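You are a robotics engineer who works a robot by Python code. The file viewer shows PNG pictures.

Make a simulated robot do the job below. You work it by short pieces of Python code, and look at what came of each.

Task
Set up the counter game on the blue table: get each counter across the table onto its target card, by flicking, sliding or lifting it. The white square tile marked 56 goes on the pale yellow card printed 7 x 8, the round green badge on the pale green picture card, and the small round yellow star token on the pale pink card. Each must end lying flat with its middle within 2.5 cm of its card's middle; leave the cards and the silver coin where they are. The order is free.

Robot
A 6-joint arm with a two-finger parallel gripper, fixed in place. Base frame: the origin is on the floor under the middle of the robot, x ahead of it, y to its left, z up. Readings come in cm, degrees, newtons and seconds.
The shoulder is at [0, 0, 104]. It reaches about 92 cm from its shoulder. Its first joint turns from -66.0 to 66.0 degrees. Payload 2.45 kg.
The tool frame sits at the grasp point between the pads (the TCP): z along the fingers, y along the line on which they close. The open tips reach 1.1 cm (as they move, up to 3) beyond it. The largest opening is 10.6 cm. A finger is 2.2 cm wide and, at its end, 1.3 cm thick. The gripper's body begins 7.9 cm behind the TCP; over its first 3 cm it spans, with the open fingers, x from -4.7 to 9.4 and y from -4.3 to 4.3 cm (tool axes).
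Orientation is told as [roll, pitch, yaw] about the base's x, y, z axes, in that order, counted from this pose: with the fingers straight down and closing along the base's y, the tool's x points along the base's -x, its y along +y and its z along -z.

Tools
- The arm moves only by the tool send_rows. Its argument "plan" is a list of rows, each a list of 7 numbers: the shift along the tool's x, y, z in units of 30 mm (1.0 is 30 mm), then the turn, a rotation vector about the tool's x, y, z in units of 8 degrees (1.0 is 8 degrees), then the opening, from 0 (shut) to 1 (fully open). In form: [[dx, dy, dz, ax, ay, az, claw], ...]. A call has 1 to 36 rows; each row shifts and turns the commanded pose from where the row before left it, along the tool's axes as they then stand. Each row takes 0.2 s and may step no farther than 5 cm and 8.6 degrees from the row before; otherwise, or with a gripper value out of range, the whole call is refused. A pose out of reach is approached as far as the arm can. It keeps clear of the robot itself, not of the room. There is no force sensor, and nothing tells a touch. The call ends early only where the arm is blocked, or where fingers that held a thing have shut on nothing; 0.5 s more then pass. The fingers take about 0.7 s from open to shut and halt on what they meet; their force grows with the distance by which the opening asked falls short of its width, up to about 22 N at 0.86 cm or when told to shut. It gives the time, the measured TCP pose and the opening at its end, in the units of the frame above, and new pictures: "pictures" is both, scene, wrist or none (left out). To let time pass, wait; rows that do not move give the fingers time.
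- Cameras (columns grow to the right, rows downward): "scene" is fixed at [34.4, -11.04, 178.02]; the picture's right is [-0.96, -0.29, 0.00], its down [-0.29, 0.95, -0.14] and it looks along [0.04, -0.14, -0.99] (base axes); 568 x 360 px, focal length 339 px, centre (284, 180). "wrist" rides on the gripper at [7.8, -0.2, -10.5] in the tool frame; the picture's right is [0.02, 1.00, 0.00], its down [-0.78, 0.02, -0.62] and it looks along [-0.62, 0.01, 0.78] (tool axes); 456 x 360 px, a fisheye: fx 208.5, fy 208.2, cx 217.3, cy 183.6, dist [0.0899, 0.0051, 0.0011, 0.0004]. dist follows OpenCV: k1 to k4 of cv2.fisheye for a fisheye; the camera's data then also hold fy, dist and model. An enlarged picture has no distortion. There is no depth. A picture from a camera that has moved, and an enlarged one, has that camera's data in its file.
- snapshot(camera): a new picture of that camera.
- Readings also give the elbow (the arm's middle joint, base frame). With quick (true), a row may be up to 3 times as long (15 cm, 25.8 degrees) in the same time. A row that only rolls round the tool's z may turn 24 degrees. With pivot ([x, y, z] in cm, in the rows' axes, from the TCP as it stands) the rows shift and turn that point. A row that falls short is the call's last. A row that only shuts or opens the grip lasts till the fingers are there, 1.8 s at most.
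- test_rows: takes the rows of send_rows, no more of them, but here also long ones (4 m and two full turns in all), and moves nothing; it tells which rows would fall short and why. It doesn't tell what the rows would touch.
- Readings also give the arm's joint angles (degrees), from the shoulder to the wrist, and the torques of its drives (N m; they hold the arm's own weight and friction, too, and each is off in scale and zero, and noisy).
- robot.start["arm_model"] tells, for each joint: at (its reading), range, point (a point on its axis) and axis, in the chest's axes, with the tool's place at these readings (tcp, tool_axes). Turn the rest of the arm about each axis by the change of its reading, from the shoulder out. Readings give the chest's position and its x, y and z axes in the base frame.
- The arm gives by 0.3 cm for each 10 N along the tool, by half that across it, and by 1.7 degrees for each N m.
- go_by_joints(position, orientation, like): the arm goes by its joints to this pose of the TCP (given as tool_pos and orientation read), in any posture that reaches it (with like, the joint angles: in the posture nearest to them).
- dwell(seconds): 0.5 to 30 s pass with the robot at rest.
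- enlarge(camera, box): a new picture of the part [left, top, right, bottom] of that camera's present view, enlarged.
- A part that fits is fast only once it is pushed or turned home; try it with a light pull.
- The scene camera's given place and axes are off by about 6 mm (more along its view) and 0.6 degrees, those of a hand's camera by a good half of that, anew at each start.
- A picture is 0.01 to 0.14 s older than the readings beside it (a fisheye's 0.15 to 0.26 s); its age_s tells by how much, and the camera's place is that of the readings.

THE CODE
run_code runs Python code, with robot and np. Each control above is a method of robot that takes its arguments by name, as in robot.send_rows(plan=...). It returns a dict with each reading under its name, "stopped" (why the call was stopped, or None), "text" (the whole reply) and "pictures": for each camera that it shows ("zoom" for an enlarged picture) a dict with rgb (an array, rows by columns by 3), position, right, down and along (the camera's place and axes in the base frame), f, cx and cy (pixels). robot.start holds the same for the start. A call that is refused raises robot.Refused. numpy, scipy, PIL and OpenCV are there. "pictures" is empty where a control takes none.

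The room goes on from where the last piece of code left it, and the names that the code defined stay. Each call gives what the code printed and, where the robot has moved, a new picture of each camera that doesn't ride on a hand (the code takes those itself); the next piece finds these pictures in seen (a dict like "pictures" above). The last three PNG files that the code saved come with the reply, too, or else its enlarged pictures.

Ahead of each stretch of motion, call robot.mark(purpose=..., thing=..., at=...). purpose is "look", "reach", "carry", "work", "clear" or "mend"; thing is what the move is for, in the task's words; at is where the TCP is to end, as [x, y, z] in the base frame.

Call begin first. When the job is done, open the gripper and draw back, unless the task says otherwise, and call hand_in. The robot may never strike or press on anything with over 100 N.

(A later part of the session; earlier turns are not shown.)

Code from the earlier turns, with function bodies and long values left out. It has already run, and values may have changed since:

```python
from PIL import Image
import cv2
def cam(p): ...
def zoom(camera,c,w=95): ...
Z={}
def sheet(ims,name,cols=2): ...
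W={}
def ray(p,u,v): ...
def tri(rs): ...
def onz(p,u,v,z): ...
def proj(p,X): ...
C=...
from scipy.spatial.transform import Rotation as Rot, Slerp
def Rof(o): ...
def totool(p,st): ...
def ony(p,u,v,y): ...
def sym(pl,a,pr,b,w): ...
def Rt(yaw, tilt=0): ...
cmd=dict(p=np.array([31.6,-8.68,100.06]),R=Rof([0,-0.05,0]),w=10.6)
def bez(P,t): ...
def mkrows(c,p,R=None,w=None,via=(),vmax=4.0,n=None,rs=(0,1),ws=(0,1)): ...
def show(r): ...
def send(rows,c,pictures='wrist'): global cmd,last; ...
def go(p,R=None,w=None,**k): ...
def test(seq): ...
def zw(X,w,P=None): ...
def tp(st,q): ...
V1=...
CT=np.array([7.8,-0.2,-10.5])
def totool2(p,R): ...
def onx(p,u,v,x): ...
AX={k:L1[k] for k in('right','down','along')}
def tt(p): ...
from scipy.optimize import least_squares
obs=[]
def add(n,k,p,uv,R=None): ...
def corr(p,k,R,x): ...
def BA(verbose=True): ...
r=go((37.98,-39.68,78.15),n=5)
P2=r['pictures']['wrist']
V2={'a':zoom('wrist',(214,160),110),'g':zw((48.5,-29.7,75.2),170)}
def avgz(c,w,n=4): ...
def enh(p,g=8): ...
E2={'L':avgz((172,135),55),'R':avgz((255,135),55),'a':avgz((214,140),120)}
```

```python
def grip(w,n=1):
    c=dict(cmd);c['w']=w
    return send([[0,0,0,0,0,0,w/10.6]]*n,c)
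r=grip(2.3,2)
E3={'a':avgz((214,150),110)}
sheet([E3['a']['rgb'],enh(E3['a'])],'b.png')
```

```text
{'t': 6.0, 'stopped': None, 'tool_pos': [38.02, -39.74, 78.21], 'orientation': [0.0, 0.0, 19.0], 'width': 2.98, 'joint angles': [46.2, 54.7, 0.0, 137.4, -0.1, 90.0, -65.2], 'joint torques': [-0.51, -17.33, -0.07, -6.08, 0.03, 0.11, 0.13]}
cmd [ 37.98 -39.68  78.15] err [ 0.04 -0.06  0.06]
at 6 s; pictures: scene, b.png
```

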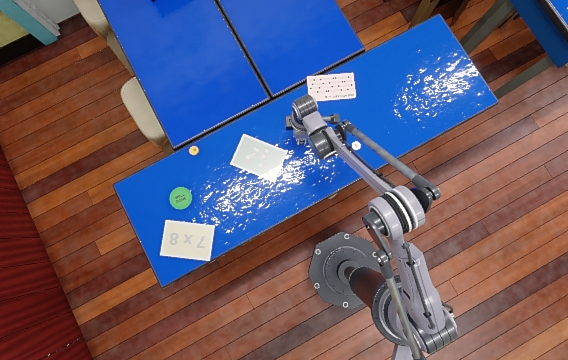

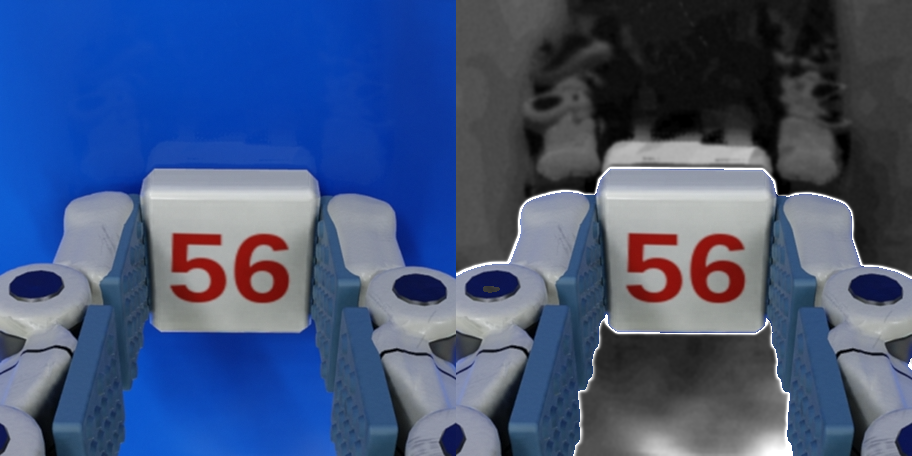

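```python
robot.mark(purpose='carry',thing='white square tile marked 56',at=[61.45,0.8,78.27])
r=go((61.45,0.8,78.27),Rt(10.5),via=[(37.98,-39.68,86),(37.98,-39.68,88),(61.45,0.8,88),(61.45,0.8,86)],vmax=4.3)
print(r['pictures']['wrist']['position'])
E4={'a':avgz((214,150),110,1),'b':zoom('wrist',(214,150),260)}
sheet([E4['a']['rgb'],E4['b']['rgb']],'b.png')
```

```text
{'t': 10.3, 'stopped': None, 'tool_pos': [61.54, 0.83, 78.28], 'orientation': [0.0, -0.1, 10.5], 'width': 2.98, 'joint angles': [-0.7, 64.1, 0.0, 125.4, 0.0, 90.0, -9.6], 'joint torques': [-0.55, -19.29, -0.1, -7.34, 0.07, 0.19, 0.14]}
cmd [61.45  0.8  78.27] err [0.09 0.03 0.01]
[53.93 -0.82 88.74]
at 10 s; pictures: scene, b.png
```

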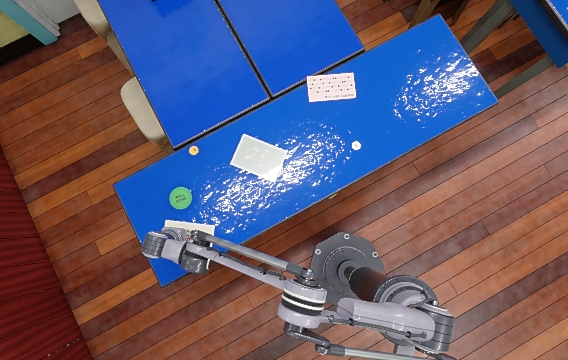

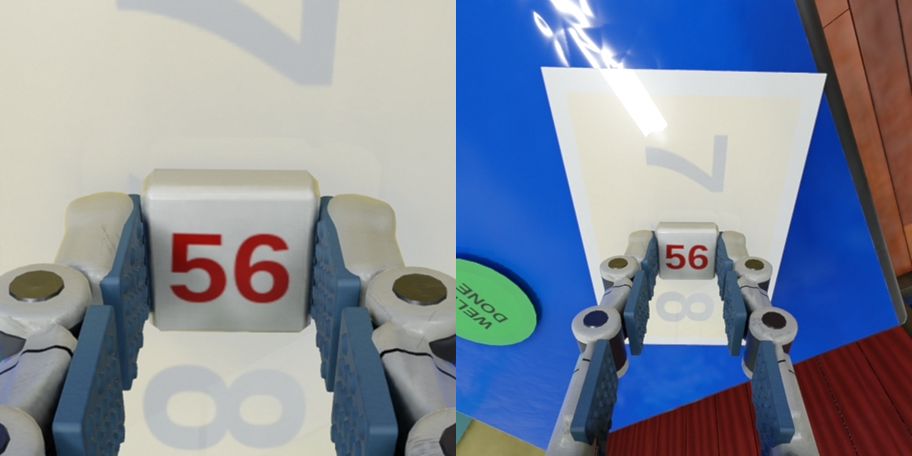

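```python
B4=zw((67.6,-10.7,75.4),80)
Bc=zw((67.6,-10.7,75.4),110)
sheet([B4['rgb'],Bc['rgb']],'b.png')
add('yel1','w',E4['b'],(85,67),Rt(10.5));add('yel2','w',E4['b'],(371,73),Rt(10.5))
add('grn2','w',V2['g'],(392,137),Rt(19));add('grn0','w',V2['g'],(50,237),Rt(19));add('grn3','w',V2['g'],(203,273),Rt(19))
xb,PT=BA()
def circ(p,mask,z,R,k='w'):
    cs,_=cv2.findContours(mask.astype(np.uint8),cv2.RETR_EXTERNAL,cv2.CHAIN_APPROX_NONE);c=max(cs,key=cv2.contourArea)[:,0]
    h,w=mask.shape;c=c[(c[:,0]>1)&(c[:,0]<w-2)&(c[:,1]>1)&(c[:,1]<h-2)]
    q=corr(cam(p),k,R,xb);X=np.array([onz(q,u+.5,v+.5,z)[:2] for u,v in c])
    s=least_squares(lambda x:np.linalg.norm(X-x[:2],axis=1)-x[2],np.r_[X.mean(0),2],loss='soft_l1',f_scale=0.03)
    return s.x,np.std(s.fun)
def gm(p):
    a=p['rgb'].astype(int);return (a[...,1]>a[...,2]+15)&(a[...,1]>a[...,0]+35)
print(circ(Bc,gm(Bc),PT['badge'][2],Rt(10.5)),circ(W['badge'],gm(W['badge']),PT['badge'][2],Rt(0)))
for t in (0,1,2,3):print(t,test([((67.7,-10.7,82),Rt(-9,t)),((67.7,-10.7,77.4),Rt(-9,t))]))
```

```text
cost 22.414568755435152 scene [-0.082  0.111  0.613  0.241 -0.198 -0.433] wrist [-0.03   0.535  0.106 -0.055 -0.159  0.585] z 75.20611520061847 sd [0.157 0.156 0.232 0.065 0.082 0.056 0.238]
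badge [ 67.605 -10.54   75.553]
coin [ 20.279 -41.626  75.26 ]
star [ 68.466 -25.781  75.62 ]
tile [ 37.777 -39.456  76.091]
yel [61.615  0.9   75.204]
grn [ 48.382 -29.362  75.205]
pink [ 32.845 -58.02   75.209]
(array([ 67.594, -10.617,   3.369]), np.float64(0.013955949878152409)) (array([ 67.765, -10.566,   3.367]), np.float64(0.015764181675815118))
0 every row is in reach
1 every row is in reach
2 every row is in reach
3 every row is in reach
at 10 s; pictures: scene, b.png
```

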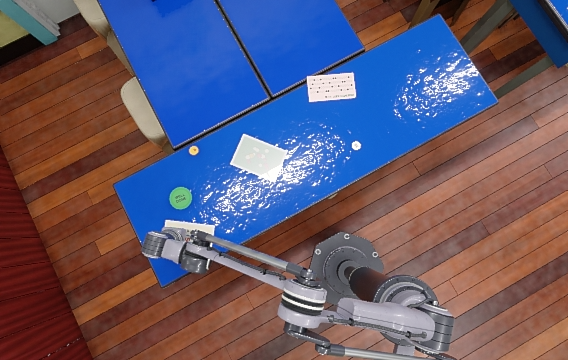

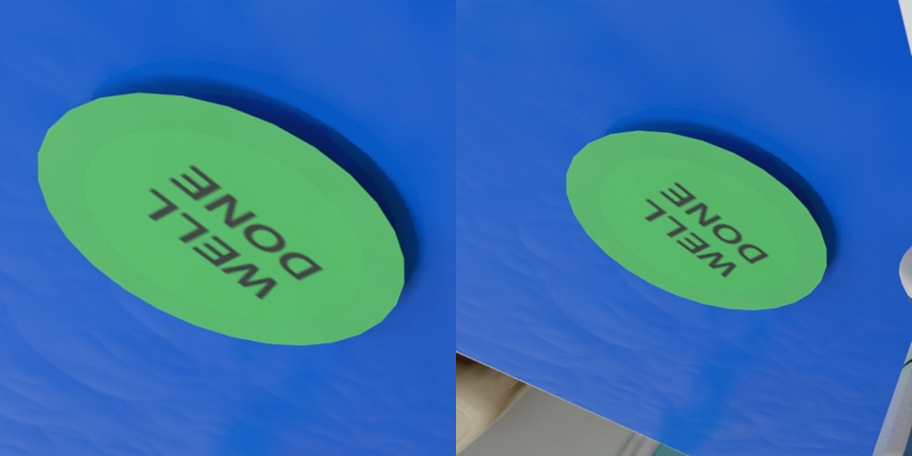

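```python
robot.mark(purpose='clear',thing='white square tile marked 56',at=[61.45,0.8,78.27])
r=grip(4.6,1)
E5=zoom('wrist',(214,150),110)
robot.mark(purpose='reach',thing='round green badge',at=[67.6,-10.7,77.6])
r=go((67.6,-10.7,79.5),Rt(-9),8.0,via=[(61.45,0.8,85),(67.6,-10.7,84.5)],rs=(0.15,0.95),ws=(0.05,0.7))
P5=robot.snapshot(camera='wrist')['pictures']['wrist'];print(P5['position'])
V5={'a':zoom('wrist',(214,150),170),'Lt':zw(tp(r,(0,-4.2,1.3)),70,P5),'Rt':zw(tp(r,(0,3.8,1.3)),70,P5)}
sheet([E5['rgb']]+[V5[n]['rgb'] for n in V5],'b.png')
print(circ(V5['a'],gm(V5['a']),PT['badge'][2],Rt(-9)))
```

```text
{'t': 10.9, 'stopped': None, 'tool_pos': [61.54, 0.84, 78.28], 'orientation': [0.0, -0.1, 10.5], 'width': 4.65, 'joint angles': [-0.8, 64.1, 0.0, 125.4, 0.0, 90.0, -9.6], 'joint torques': [-0.43, -19.41, -0.01, -7.09, 0.05, 0.15, 0.13]}
cmd [61.45  0.8  78.27] err [0.09 0.04 0.01]
{'t': 13.0, 'stopped': None, 'tool_pos': [67.53, -10.74, 79.6], 'orientation': [0.1, 0.0, -9.3], 'width': 7.98, 'joint angles': [9.1, 79.0, 0.0, 105.5, 0.1, 90.0, 0.2], 'joint torques': [-0.81, -21.78, -0.11, -7.94, 0.12, 0.19, 0.17]}
cmd [ 67.6 -10.7  79.5] err [-0.07 -0.04  0.1 ]
[59.61 -9.84 90.11]
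(array([ 67.548, -10.65 ,   3.442]), np.float64(0.01195031039966482))
at 13 s; pictures: scene, b.png
```

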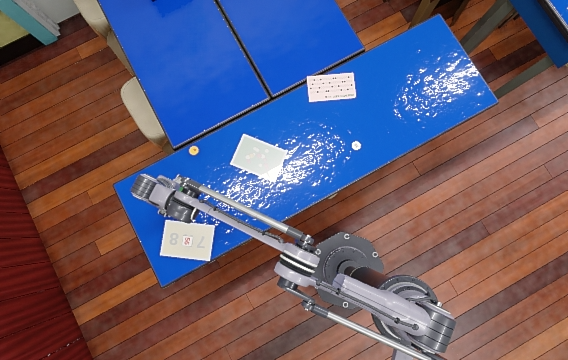

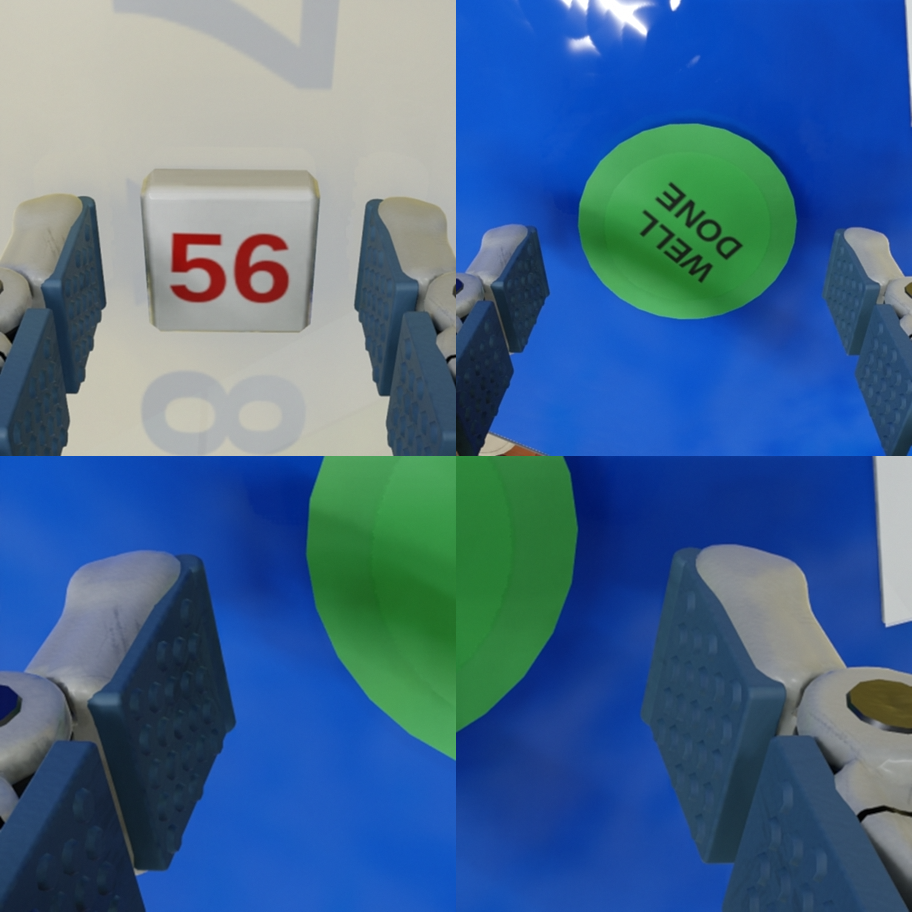

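```python
L5=tt(V5['Lt']);R5=tt(V5['Rt'])
for x,(c,d) in zip([1.329,-0.874,1.45,-0.661],[((201,101),(220,94)),((235,268),(186,261)),((120,241),(297,234)),((167,411),(252,404))]):
    print(onx(L5,*c,x),onx(R5,*d,x),sym(L5,c,R5,d,8.0))
K5={n:zw(PT[n],36,P5) for n in ('yel0','yel1','yel2','yel3','grn3','grn2') if np.all(proj(P5,PT[n])>18) and np.all(proj(P5,PT[n])<[438,342])}
ims=[]
for n,p in K5.items():
    u=proj(corr(cam(p),'w',Rt(-9),xb),PT[n]);print(n,u,p['f']);ims.append(p['rgb'])
sheet(ims,'b.png')
E6=avgz((214,130),170);sheet([enh(E6)],'a.png',1)
```

```text
[ 1.329 -4.263  1.554] [1.329 3.791 1.751] (array([ 1.374, -0.261,  1.568]), [0.05, 0.05])
[-0.874 -4.248  1.578] [-0.874  3.811  1.709] (array([-0.81 , -0.232,  1.553]), [0.04, 0.04])
[ 1.45  -4.263 -1.281] [ 1.45   3.833 -1.109] (array([ 1.526, -0.24 , -1.307]), [0.05, 0.05])
[-0.661 -4.272 -1.18 ] [-0.661  3.889 -1.061] (array([-0.493, -0.206, -1.307]), [0.04, 0.04])
yel0 [184.497 222.169] 1701.1
yel3 [190.446 219.125] 1241.5
grn3 [203.127 253.989] 884.4
at 13 s; pictures: b.png, a.png
```

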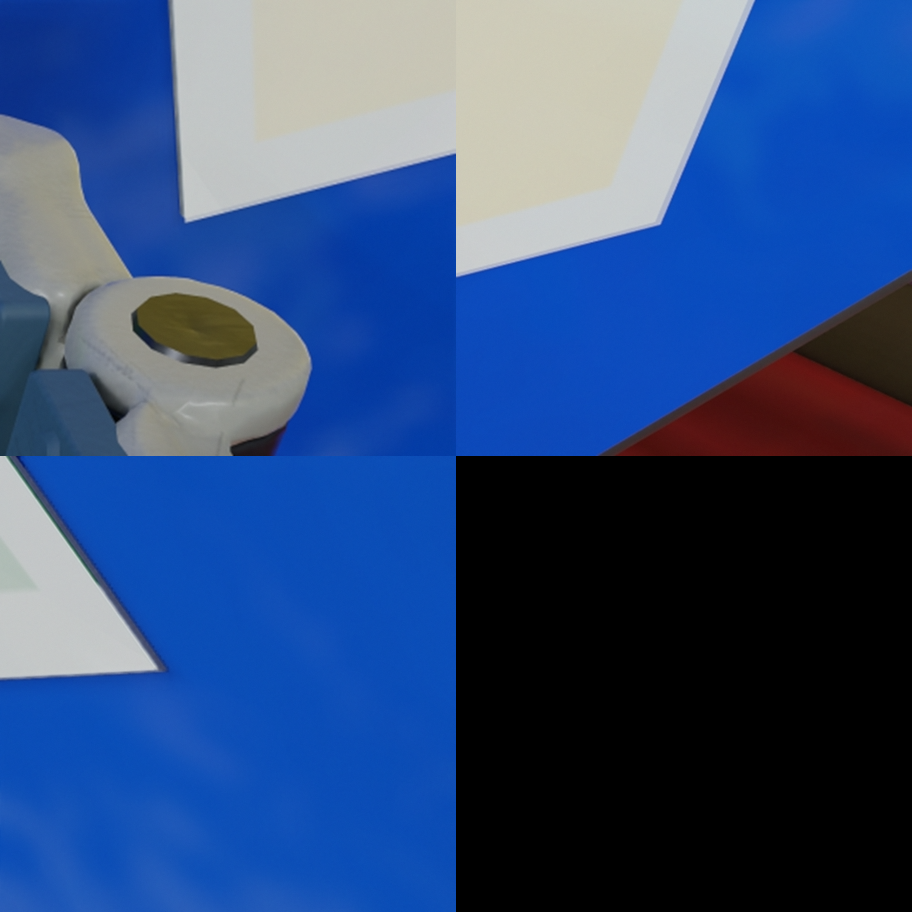

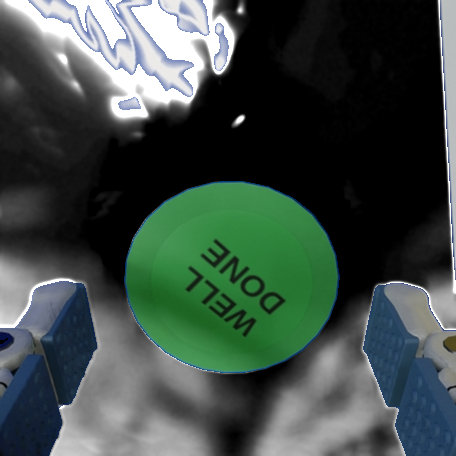

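```python
add('yel0','w',K5['yel0'],(186,222),Rt(-9));add('yel3','w',K5['yel3'],(204,224),Rt(-9));add('grn3','w',K5['grn3'],(160,214),Rt(-9))
Image.fromarray(P5['rgb']).resize((912,720),Image.LANCZOS).save('a.png')
def vid(p): return tuple(np.round(np.array(p['position'])/1.0).astype(int))
def BA2():
    names=sorted({o[0] for o in obs});views=[]
    for o in obs:
        if o[1]=='w' and vid(o[2]) not in views: views.append(vid(o[2]))
    nv=len(views)
    X0=np.array([PT[n] for n in names])
    def f(x):
        Vv=x[13:13+6*nv].reshape(-1,6);X=x[13+6*nv:].reshape(-1,3);r=[]
        for n,k,p,uv,R in obs:
            q=corr(p,k,R,x)
            if k=='w': q=corr(q,'s',None,Vv[views.index(vid(p))])
            o,d=ray(q,*uv);v=X[names.index(n)]-o;D=np.linalg.norm(v)
            r+=list(np.cross(v,d)/(0.04 if k=='s' else 0.01+0.001*D))
        for i,n in enumerate(names):
            if n[-1].isdigit(): r.append((X[i,2]-x[12])/0.03)
        r+=list(x[0:3]/0.6)+list(x[3:6]/0.5)+list(x[6:9]/0.25)+list(x[9:12]/0.3)+list((Vv/[.12,.12,.12,.25,.25,.25]).ravel())
        return np.array(r)
    s=least_squares(f,np.r_[np.zeros(12),75.3,np.zeros(6*nv),X0.ravel()])
    sd=np.sqrt(np.diag(np.linalg.inv(s.jac.T@s.jac)))
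    print('cost',s.cost,'scene',s.x[:6],'wrist',s.x[6:12],'z',s.x[12])
    for i,v in enumerate(views): print(np.array(v),s.x[13+6*i:19+6*i],sd[13+6*i:19+6*i])
    P=dict(zip(names,s.x[13+6*nv:].reshape(-1,3)))
    for n in names:
        if not n[-1].isdigit(): print(n,P[n])
    for n in C: print(n,np.mean([P[f'{n}{i}'] for i in range(4)],0),[round(float(np.linalg.norm(P[f'{n}{i}']-P[f'{n}{(i+1)%4}'])),2) for i in range(4)])
    return s.x,P,views
x2,P2_,views=BA2()
for n in PT: print(n,proj(P5,PT[n]))
```

```text
cost 16.2079157110058 scene [-0.106 -0.112  0.473  0.143 -0.196 -0.265] wrist [-0.043  0.18   0.082 -0.026 -0.133  0.257] z 75.32660877730972
[ 24  -9 110] [ 0.031 -0.028 -0.035 -0.033 -0.02  -0.201] [0.096 0.095 0.092 0.146 0.157 0.13 ]
[ 30 -42  94] [-0.1   -0.043  0.038  0.038 -0.041 -0.126] [0.088 0.093 0.077 0.144 0.166 0.128]
[54 -1 89] [-0.168  0.016  0.126  0.021  0.17  -0.062] [0.092 0.092 0.081 0.233 0.237 0.204]
[ 31 -43  89] [ 0.131  0.055 -0.018  0.048 -0.087 -0.166] [0.091 0.098 0.091 0.193 0.18  0.186]
[ 60 -10  90] [ 0.111  0.005 -0.129 -0.053 -0.08   0.377] [0.096 0.096 0.074 0.18  0.226 0.15 ]
badge [ 67.493 -10.845  75.664]
coin [ 20.374 -42.018  75.331]
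star [ 68.405 -26.049  75.731]
tile [ 37.824 -39.803  76.135]
yel [61.468  0.554 75.325] [15.02, 10.49, 15.05, 10.5]
grn [ 48.388 -29.685  75.327] [14.95, 10.48, 14.98, 10.5]
pink [ 32.951 -58.342  75.328] [15.06, 8.49, 15.02, 8.48]
badge [222.32  148.871]
coin [465.631 425.94 ]
grn0 [-46.708  84.431]
grn1 [-90.951 -66.229]
grn2 [ -15.68  -135.043]
grn3 [18.481 54.065]
pink0 [-146.48    57.591]
pink1 [576.913 355.128]
pink2 [541.695 381.189]
pink3 [-145.38     9.819]
star [ 70.415 180.157]
tile [-128.125  -54.061]
yel0 [310.446 161.022]
yel1 [277.39  -40.052]
yel2 [417.152 -49.451]
yel3 [409.042 135.631]
at 13 s; pictures: a.png
```

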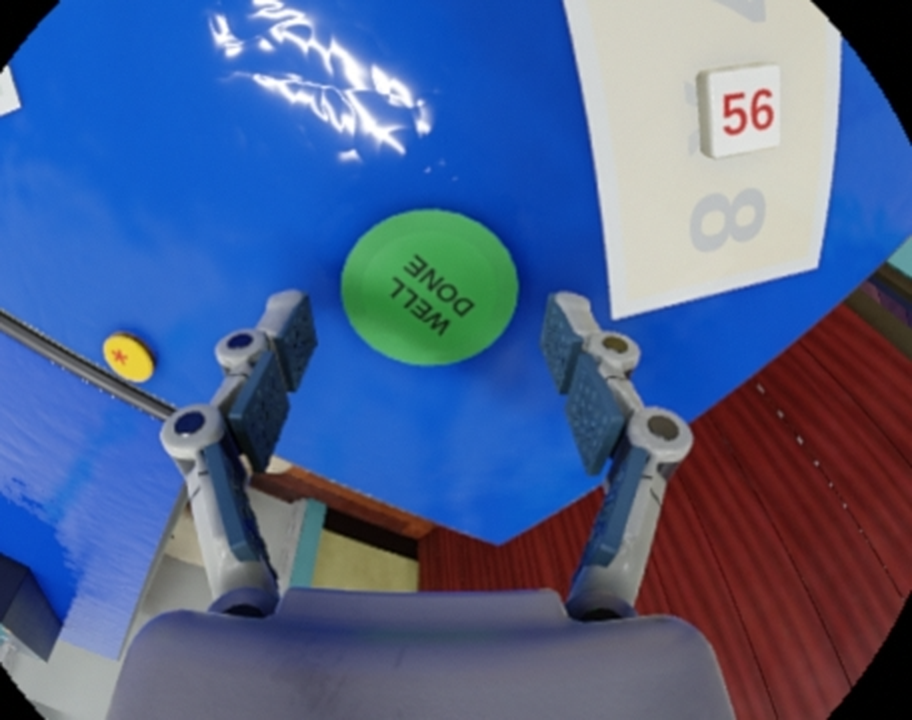

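```python
def circT(p,mask,z):
    cs,_=cv2.findContours(mask.astype(np.uint8),cv2.RETR_EXTERNAL,cv2.CHAIN_APPROX_NONE);c=max(cs,key=cv2.contourArea)[:,0]
    q=tt(cam(p));X=np.array([onz(q,u+.5,v+.5,z)[:2] for u,v in c])
    s=least_squares(lambda x:np.linalg.norm(X-x[:2],axis=1)-x[2],np.r_[X.mean(0),2],loss='soft_l1',f_scale=0.03)
    return s.x
bc=circT(V5['a'],gm(V5['a']),3.76);print(bc)
d=Rt(-9)@np.array([bc[0]-0.25,bc[1]+0.23,0]);print(d)
assert np.linalg.norm(d)<0.5
tg=cmd['p']+d;tg[2]=77.6
robot.mark(purpose='reach',thing='round green badge',at=[float(x) for x in tg])
r=go(tg,n=3)
E7={'L':avgz((145,140),60),'R':avgz((283,140),60),'a':avgz((214,150),170)}
sheet([enh(E7[n]) for n in E7]+[E7['a']['rgb']],'b.png')
```

```text
[-0.003 -0.23   3.392]
[ 0.25  -0.039  0.   ]
{'t': 14.0, 'stopped': None, 'tool_pos': [67.88, -10.72, 77.61], 'orientation': [0.0, 0.1, -9.1], 'width': 7.98, 'joint angles': [9.0, 83.0, 0.0, 105.2, 0.1, 90.1, 0.2], 'joint torques': [-0.56, -21.13, -0.14, -7.99, 0.08, 0.1, 0.15]}
cmd [ 67.85  -10.739  77.6  ] err [0.03  0.019 0.01 ]
at 14 s; pictures: scene, b.png
```

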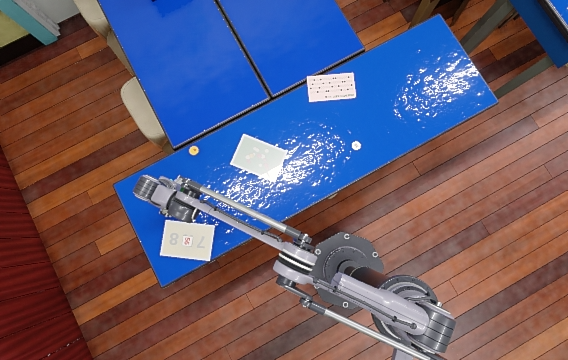

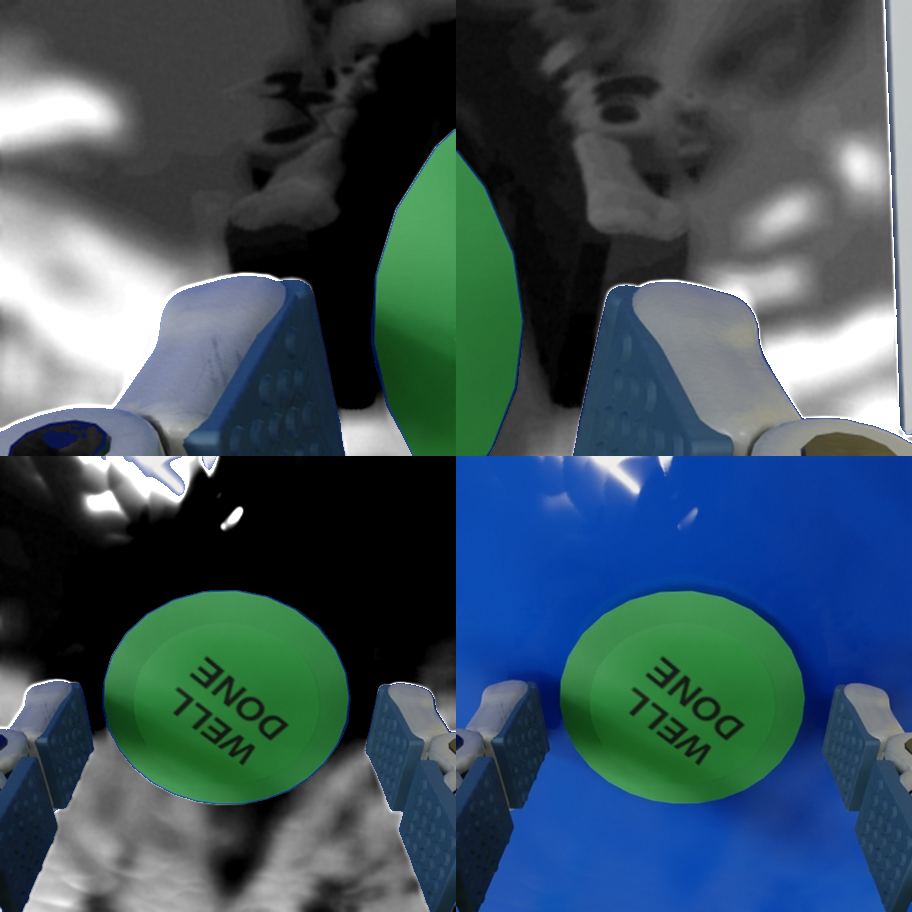

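```python
def gripseq(ws):
    c=dict(cmd);c['w']=ws[-1]
    return send([[0,0,0,0,0,0,w/10.6] for w in ws],c)
r=gripseq([7.3,6.7,6.1,6.1])
E8={'L':avgz((155,140),60),'R':avgz((273,140),60),'a':avgz((214,150),170)}
sheet([enh(E8[n]) for n in E8]+[E8['a']['rgb']],'b.png')
print(circT(E7['a'],gm(E7['a']),1.86),circT(E8['a'],gm(E8['a']),1.86))
```

```text
{'t': 15.6, 'stopped': None, 'tool_pos': [67.88, -10.74, 77.63], 'orientation': [0.0, 0.0, -9.3], 'width': 6.13, 'joint angles': [9.0, 82.9, 0.0, 105.2, 0.0, 90.0, 0.3], 'joint torques': [-1.05, -21.47, -0.05, -7.71, 0.3, 0.13, 0.12]}
cmd [ 67.85  -10.739  77.6  ] err [ 0.03  -0.001  0.03 ]
[ 0.303 -0.356  3.396] [ 0.298 -0.308  3.391]
at 16 s; pictures: scene, b.png
```

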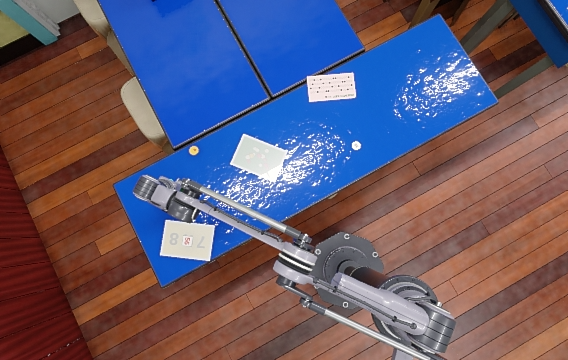

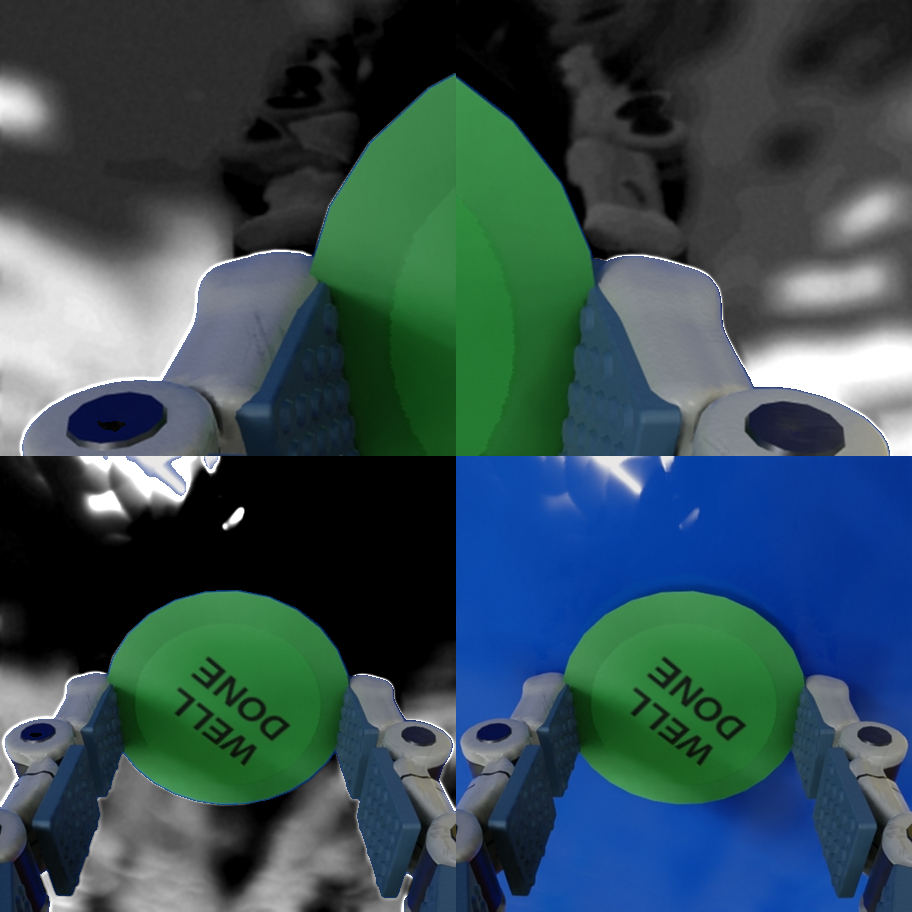

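```python
c=dict(cmd);c['p']=cmd['p']+[0,0,0.12];c['w']=5.0
r=send([[0,0,-0.08/3,0,0,0,5.6/10.6],[0,0,-0.04/3,0,0,0,5.0/10.6],[0,0,0,0,0,0,5.0/10.6]],c)
E9={'L':avgz((160,140),60),'R':avgz((268,140),60),'a':avgz((214,150),170)}
sheet([enh(E9[n]) for n in E9]+[E9['a']['rgb']],'b.png')
print(circT(E9['a'],gm(E9['a']),1.98))
```

```text
{'t': 16.8, 'stopped': None, 'tool_pos': [67.87, -10.75, 77.81], 'orientation': [0.0, 0.0, -9.2], 'width': 5.41, 'joint angles': [9.0, 82.9, 0.0, 105.0, 0.0, 90.0, 0.2], 'joint torques': [-0.5, -21.62, -0.12, -8.19, 0.08, 0.16, 0.15]}
cmd [ 67.85  -10.739  77.72 ] err [ 0.02  -0.011  0.09 ]
[ 0.298 -0.248  3.385]
at 17 s; pictures: scene, b.png
```

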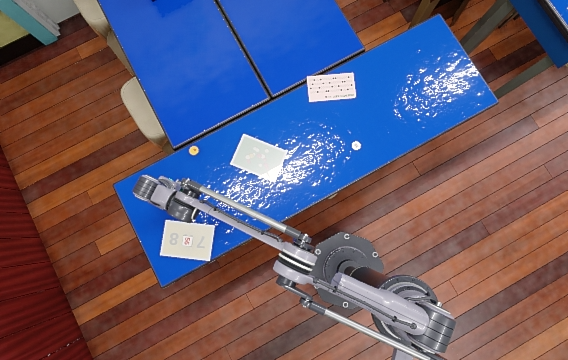

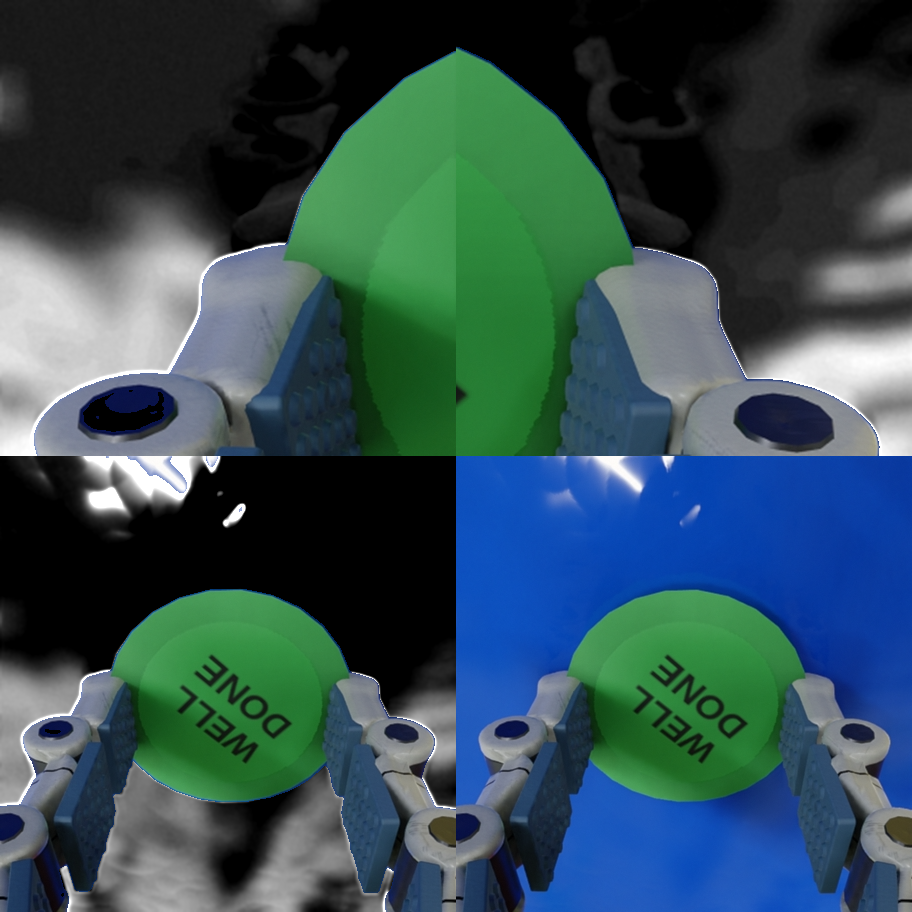

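```python
robot.mark(purpose='carry',thing='round green badge',at=[48.5,-29.65,77.93])
cmd['w']=5.0
r=go((48.5,-29.65,77.93),Rt(-20),via=[(67.8,-10.75,83),(67.5,-11,84),(48.5,-29.65,84),(48.5,-29.65,83)],vmax=3.6)
E10={'a':avgz((214,150),170,1),'b':zoom('wrist',(214,150),280)}
sheet([E10[n]['rgb'] for n in E10],'b.png')
print(circT(E10['a'],gm(E10['a']),1.98))
```

```text
{'t': 19.9, 'stopped': None, 'tool_pos': [48.52, -29.75, 77.93], 'orientation': [0.1, -0.1, -20.2], 'width': 5.41, 'joint angles': [31.5, 57.4, 0.0, 134.7, 0.0, 89.9, -11.4], 'joint torques': [-0.16, -18.0, -0.12, -6.51, 0.13, 0.17, 0.17]}
cmd [ 48.5  -29.65  77.93] err [ 0.02 -0.1   0.  ]
[ 0.285 -0.259  3.405]
at 20 s; pictures: scene, b.png
```

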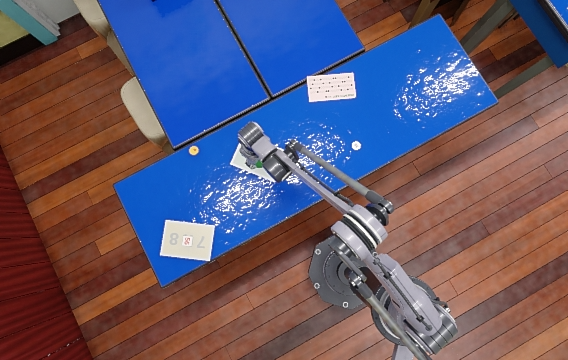

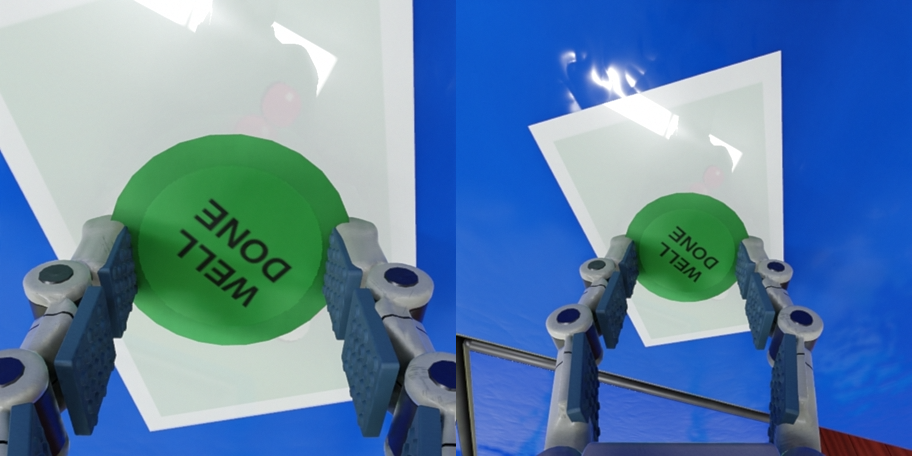

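```python
star=np.array([68.7,-26.05]);az=np.degrees(np.arctan2(star[1],star[0]));print(az)
def tcp_for(xy,yaw,t,zlow,inset=0.5):
    t=np.radians(t);e=np.array([np.cos(np.radians(yaw)),np.sin(np.radians(yaw))])
    return np.r_[np.array(xy)+e*(inset*np.cos(t)-3.03*np.sin(t)),zlow+3.03*np.cos(t)+1.1*np.sin(t)]
def j23(p,t):
    t=np.radians(t);r=np.hypot(p[0],p[1])-22.6*np.sin(t);z=p[2]+22.6*np.cos(t)-104
    a=np.hypot(3.24,31.03);b=np.hypot(36.04,12.32);D=np.hypot(r,z)
    return 90-np.degrees(np.arctan2(z,r))-np.degrees(np.arccos(min(1,(a*a+D*D-b*b)/(2*a*D)))),D
print(j23((67.85,-10.74,77.6),0))
for t in (11,12,13,14):
    p=tcp_for(star,az,t,74.9);print(t,p,j23(p,t),test([(p+[0,0,2.5],Rt(az,t)),(p,Rt(az,t))]))
```

```text
-20.765969079737292
(np.float64(85.6564512424578), np.float64(68.79978270314521))
11 [ 68.618 -26.019  78.084] (np.float64(89.48929912804219), np.float64(69.17414415302655)) every row is in reach
12 [ 68.568 -26.     78.092] (np.float64(85.2008643712026), np.float64(68.73856258687408)) every row is in reach
13 [ 68.518 -25.981  78.1  ] (np.float64(82.57916431793727), np.float64(68.3050203109408)) every row is in reach
14 [ 68.468 -25.962  78.106] (np.float64(80.52700415837242), np.float64(67.87368640324293)) every row is in reach
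at 20 s; pictures: scene
```

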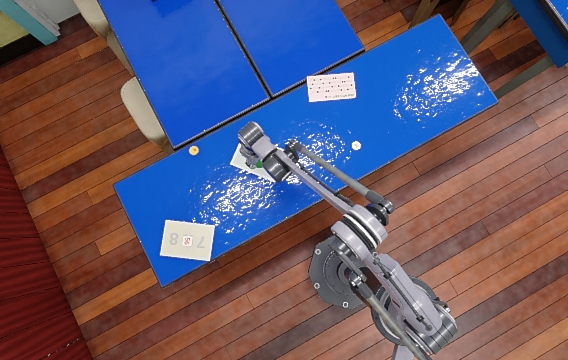

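```python
robot.mark(purpose='clear',thing='round green badge',at=[48.5,-29.65,77.93])
r=gripseq([6.2,7.7])
E11=zoom('wrist',(214,150),280)
ps=tcp_for(star,az,13,74.92)
robot.mark(purpose='reach',thing='small round yellow star token',at=[float(x) for x in ps])
r=go(ps+[0,0,1.8],Rt(az,13),4.0,via=[(48.5,-29.65,85.5),(ps[0]-1,ps[1]+0.4,85.5)],rs=(0.1,0.8),ws=(0.25,0.9),vmax=3.6)
P12=robot.snapshot(camera='wrist')['pictures']['wrist']
V12={'a':zoom('wrist',(214,140),110),'s':zw((68.5,-26.05,75.7),45,P12)}
sheet([E11['rgb']]+[V12[n]['rgb'] for n in V12],'b.png')
Image.fromarray(P12['rgb']).resize((912,720),Image.LANCZOS).save('a.png')
```

```text
{'t': 20.9, 'stopped': None, 'tool_pos': [48.51, -29.75, 77.94], 'orientation': [0.1, -0.1, -20.2], 'width': 7.66, 'joint angles': [31.5, 57.4, 0.0, 134.7, 0.1, 89.9, -11.4], 'joint torques': [-0.42, -17.93, -0.17, -6.46, 0.05, 0.14, 0.13]}
cmd [ 48.5  -29.65  77.93] err [ 0.01 -0.1   0.01]
{'t': 23.6, 'stopped': None, 'tool_pos': [68.63, -26.11, 79.95], 'orientation': [-0.2, -13.1, -20.7], 'width': 4.04, 'joint angles': [20.7, 78.7, 0.0, 106.4, -0.2, 76.9, 0.1], 'joint torques': [-0.34, -21.78, -0.05, -8.27, 0.1, -0.34, 0.09]}
cmd [ 68.518 -25.981  79.92 ] err [ 0.112 -0.129  0.03 ]
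at 24 s; pictures: scene, b.png, a.png
```

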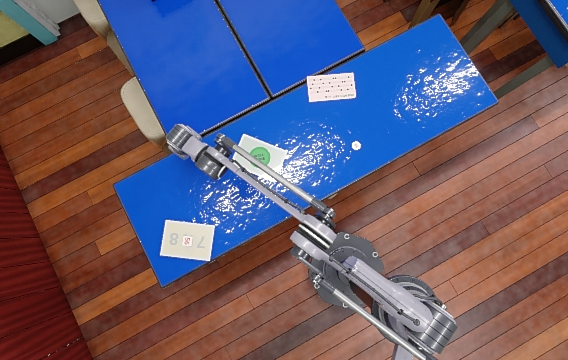

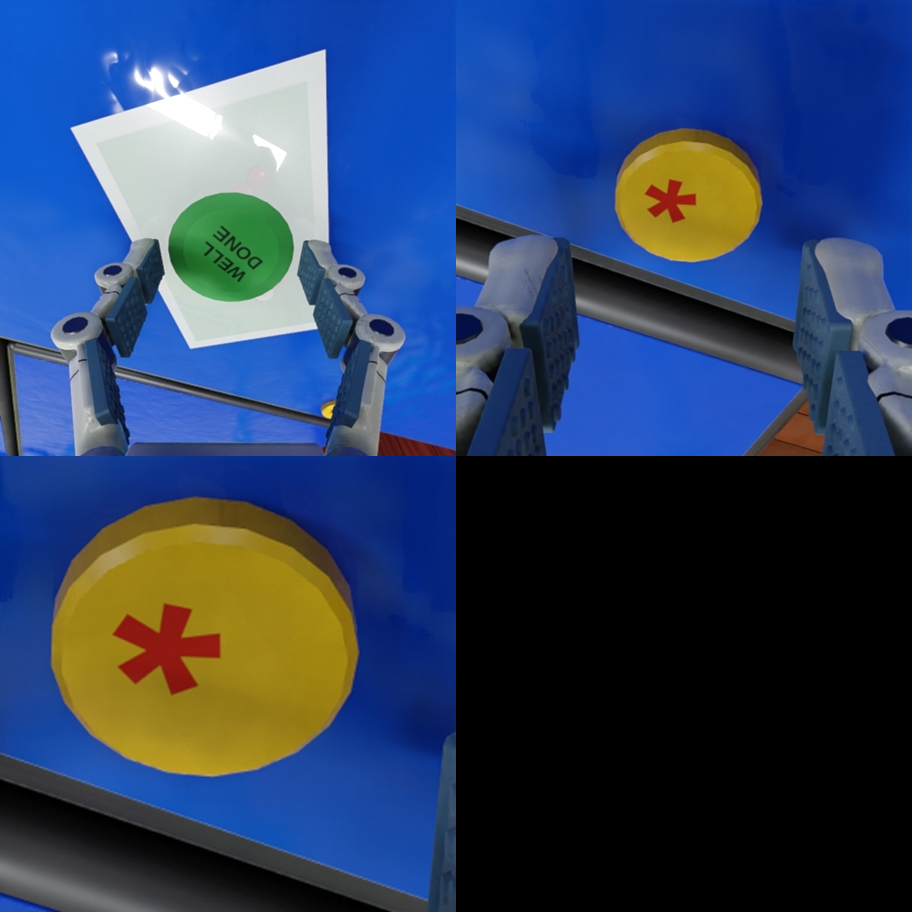

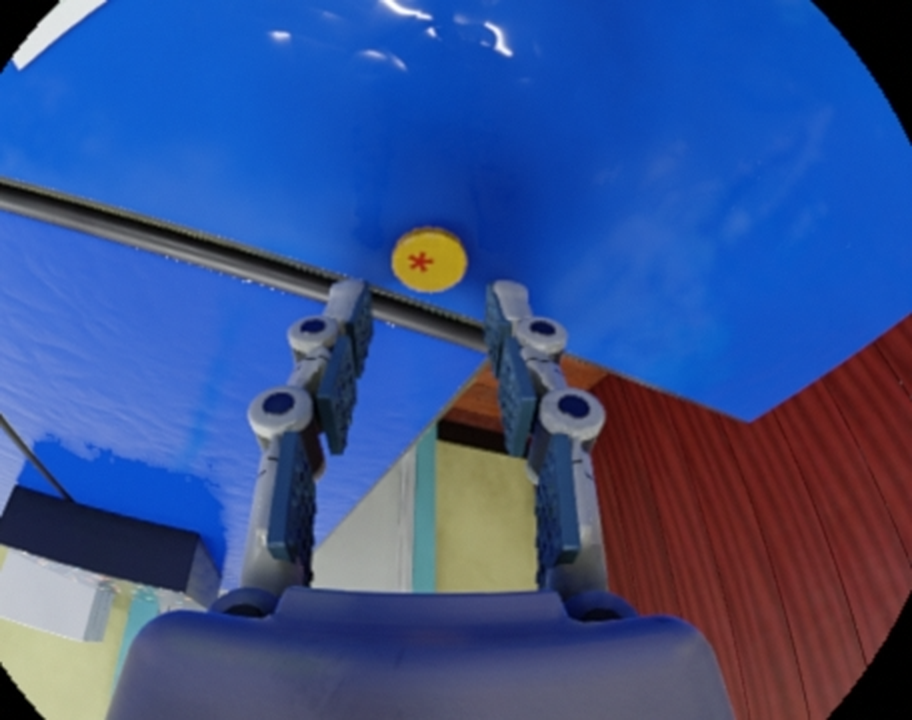

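```python
def world(p,c=None):
    c=c or cmd;q=dict(cam(p));q['position']=c['p']+c['R']@(CT+[-0.17,0.23,0.41])
    for k in AX:q[k]=c['R']@AX[k]
    return q
q=world(V12['s'])
X=np.array([onz(q,*u,75.28) for u in [(51,192),(359,198),(197,68),(213,320),(100,282),(318,281)]])
s=least_squares(lambda x:np.linalg.norm(X[:,:2]-x[:2],axis=1)-x[2],[68.7,-26,1.3]);print(s.x,s.fun)
ps=tcp_for(s.x[:2],az,13,74.91,inset=0.45);print(ps,j23(ps,13))
assert np.linalg.norm(ps[:2]-cmd['p'][:2])<0.4
robot.mark(purpose='reach',thing='small round yellow star token',at=[float(x) for x in ps])
r=go(ps,n=3)
E13={'L':avgz((178,135),55),'R':avgz((250,135),55),'a':avgz((214,150),110)}
sheet([enh(E13[n]) for n in E13]+[E13['a']['rgb']],'b.png')
```

```text
[ 68.547 -26.002   1.401] [ 0.012 -0.001 -0.004  0.006 -0.015  0.002]
[ 68.32  -25.916  78.11 ] (np.float64(81.4960725765051), np.float64(68.09659319779291))
{'t': 24.5, 'stopped': None, 'tool_pos': [68.36, -25.98, 78.09], 'orientation': [-0.2, -13.1, -20.7], 'width': 4.04, 'joint angles': [20.7, 80.1, 0.0, 108.6, -0.2, 76.9, 0.1], 'joint torques': [-0.4, -21.58, -0.17, -8.32, 0.05, -0.2, 0.13]}
cmd [ 68.32  -25.916  78.11 ] err [ 0.04  -0.064 -0.02 ]
at 25 s; pictures: scene, b.png
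```

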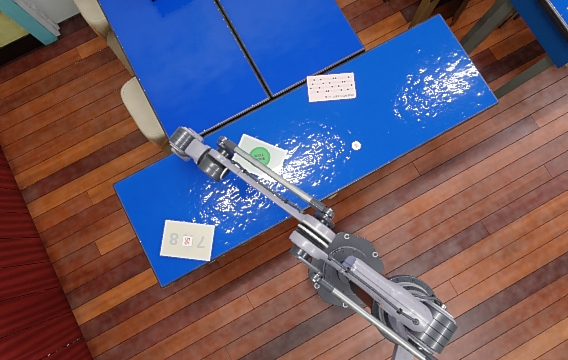

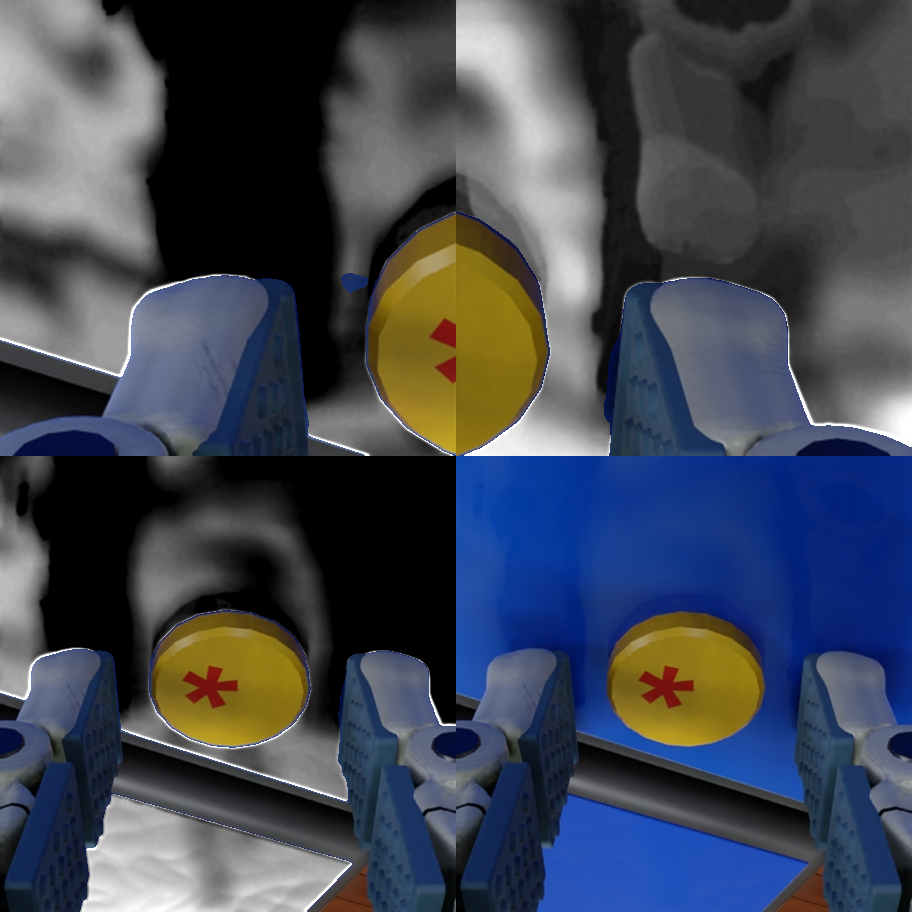

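```python
c=dict(cmd);dz=np.array([0,0,-0.06]);c['p']=cmd['p']+dz;c['w']=2.2
d=[float(x) for x in cmd['R'].T@dz/3]
r=send([[*d,0,0,0,3.3/10.6],[0,0,0,0,0,0,2.7/10.6],[0,0,0,0,0,0,2.2/10.6],[0,0,0,0,0,0,2.2/10.6]],c)
E14={'a':avgz((214,150),90)}
sheet([enh(E14['a'],5),E14['a']['rgb']],'b.png')
pk=np.array([33.05,-58.35]);azp=np.degrees(np.arctan2(pk[1],pk[0]))
pp=tcp_for(pk,azp,13,74.85+0.2,inset=0.45);print(azp,pp,test([(pp+[0,0,4],Rt(azp,13)),(pp,Rt(azp,13))]))
```

```text
{'t': 26.1, 'stopped': None, 'tool_pos': [68.27, -26.0, 78.14], 'orientation': [0.0, -13.1, -20.6], 'width': 2.81, 'joint angles': [20.8, 80.0, 0.0, 108.8, 0.0, 76.9, -0.1], 'joint torques': [-0.17, -21.05, -0.1, -7.75, -0.04, -0.06, 0.11]}
cmd [ 68.32  -25.916  78.05 ] err [-0.05  -0.084  0.09 ]
-60.472367912541884 [ 32.93  -58.138  78.25 ] every row is in reach
at 26 s; pictures: scene, b.png
```

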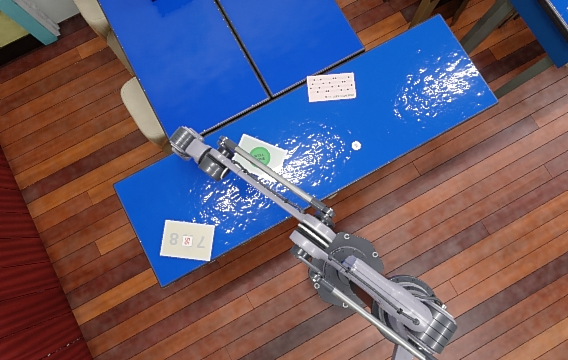

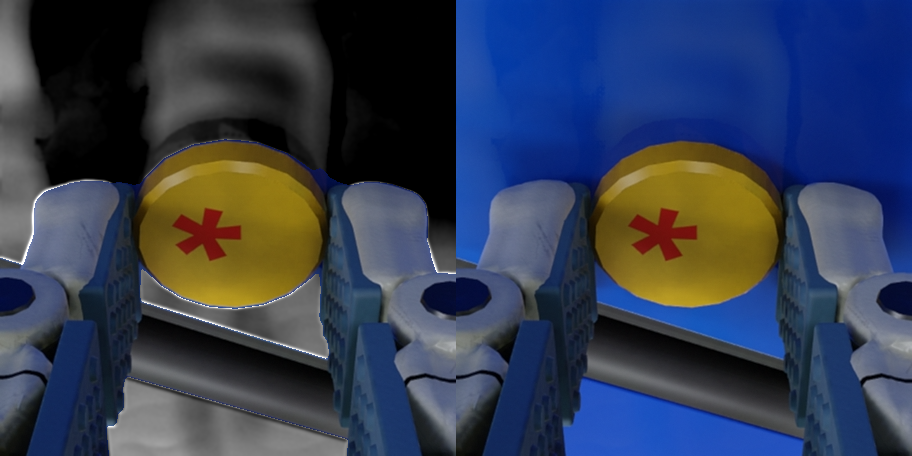

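```python
pp[2]=78.28
robot.mark(purpose='carry',thing='small round yellow star token',at=[float(x) for x in pp])
p0=cmd['p']
r=go(pp,Rt(azp,13),via=[p0+[0,0,5],p0+[-2.5,0.5,6],pp+[0,1.5,6],pp+[0,0,5]],vmax=3.6,rs=(0.04,0.94))
E15={'a':zoom('wrist',(214,150),90),'b':zoom('wrist',(214,150),300)}
sheet([E15[n]['rgb'] for n in E15],'b.png')
```

```text
{'t': 30.9, 'stopped': None, 'tool_pos': [32.96, -58.08, 78.28], 'orientation': [0.1, -13.1, -60.5], 'width': 2.81, 'joint angles': [60.5, 65.2, 0.0, 125.7, 0.1, 76.9, 0.0], 'joint torques': [-0.67, -19.69, -0.11, -7.43, -0.01, -0.21, 0.16]}
cmd [ 32.93  -58.138  78.28 ] err [0.03  0.058 0.   ]
at 31 s; pictures: scene, b.png
```

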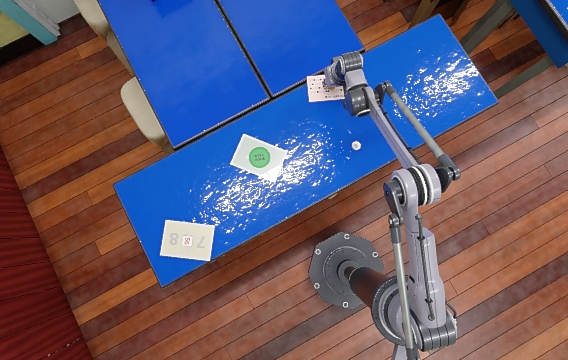

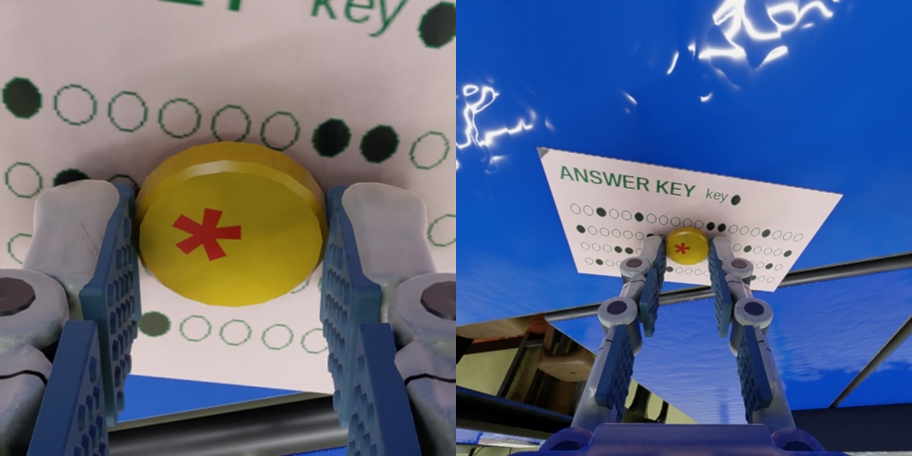

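```python
robot.mark(purpose='clear',thing='small round yellow star token',at=[18.5,-32.7,95.0])
r=gripseq([3.3,4.3])
r=go((18.5,-32.7,95),Rt(azp,0),10.6,via=[pp+[0,0,11]],rs=(0.15,1),ws=(0.1,0.9),vmax=4.2)
Zf={n:zoom('scene',c,95) for n,c in dict(yel=(187,240),grn=(259,157),pink=(331,88),coin=(356,146)).items()}
ims=[]
for n,p in Zf.items():
    im=p['rgb'].copy()
    for u in C.get(n,[(286,178)]): cv2.circle(im,u,4,(255,0,0),1)
    ims.append(im)
sheet(ims,'b.png')
```

```text
{'t': 32.1, 'stopped': None, 'tool_pos': [32.97, -58.07, 78.28], 'orientation': [0.1, -13.1, -60.5], 'width': 4.29, 'joint angles': [60.5, 65.2, 0.0, 125.7, 0.1, 76.9, 0.0], 'joint torques': [-0.46, -19.84, -0.13, -7.45, 0.07, -0.23, 0.13]}
cmd [ 32.93  -58.138  78.28 ] err [0.04  0.068 0.   ]
{'t': 35.1, 'stopped': None, 'tool_pos': [18.56, -32.71, 95.21], 'orientation': [0.1, -0.4, -60.5], 'width': 10.6, 'joint angles': [60.3, 8.0, 0.0, 126.6, 0.0, 89.7, 0.2], 'joint torques': [-0.14, -9.0, 0.0, -7.19, 0.07, 0.21, 0.11]}
cmd [ 18.5 -32.7  95. ] err [ 0.06 -0.01  0.21]
at 35 s; pictures: scene, b.png
```

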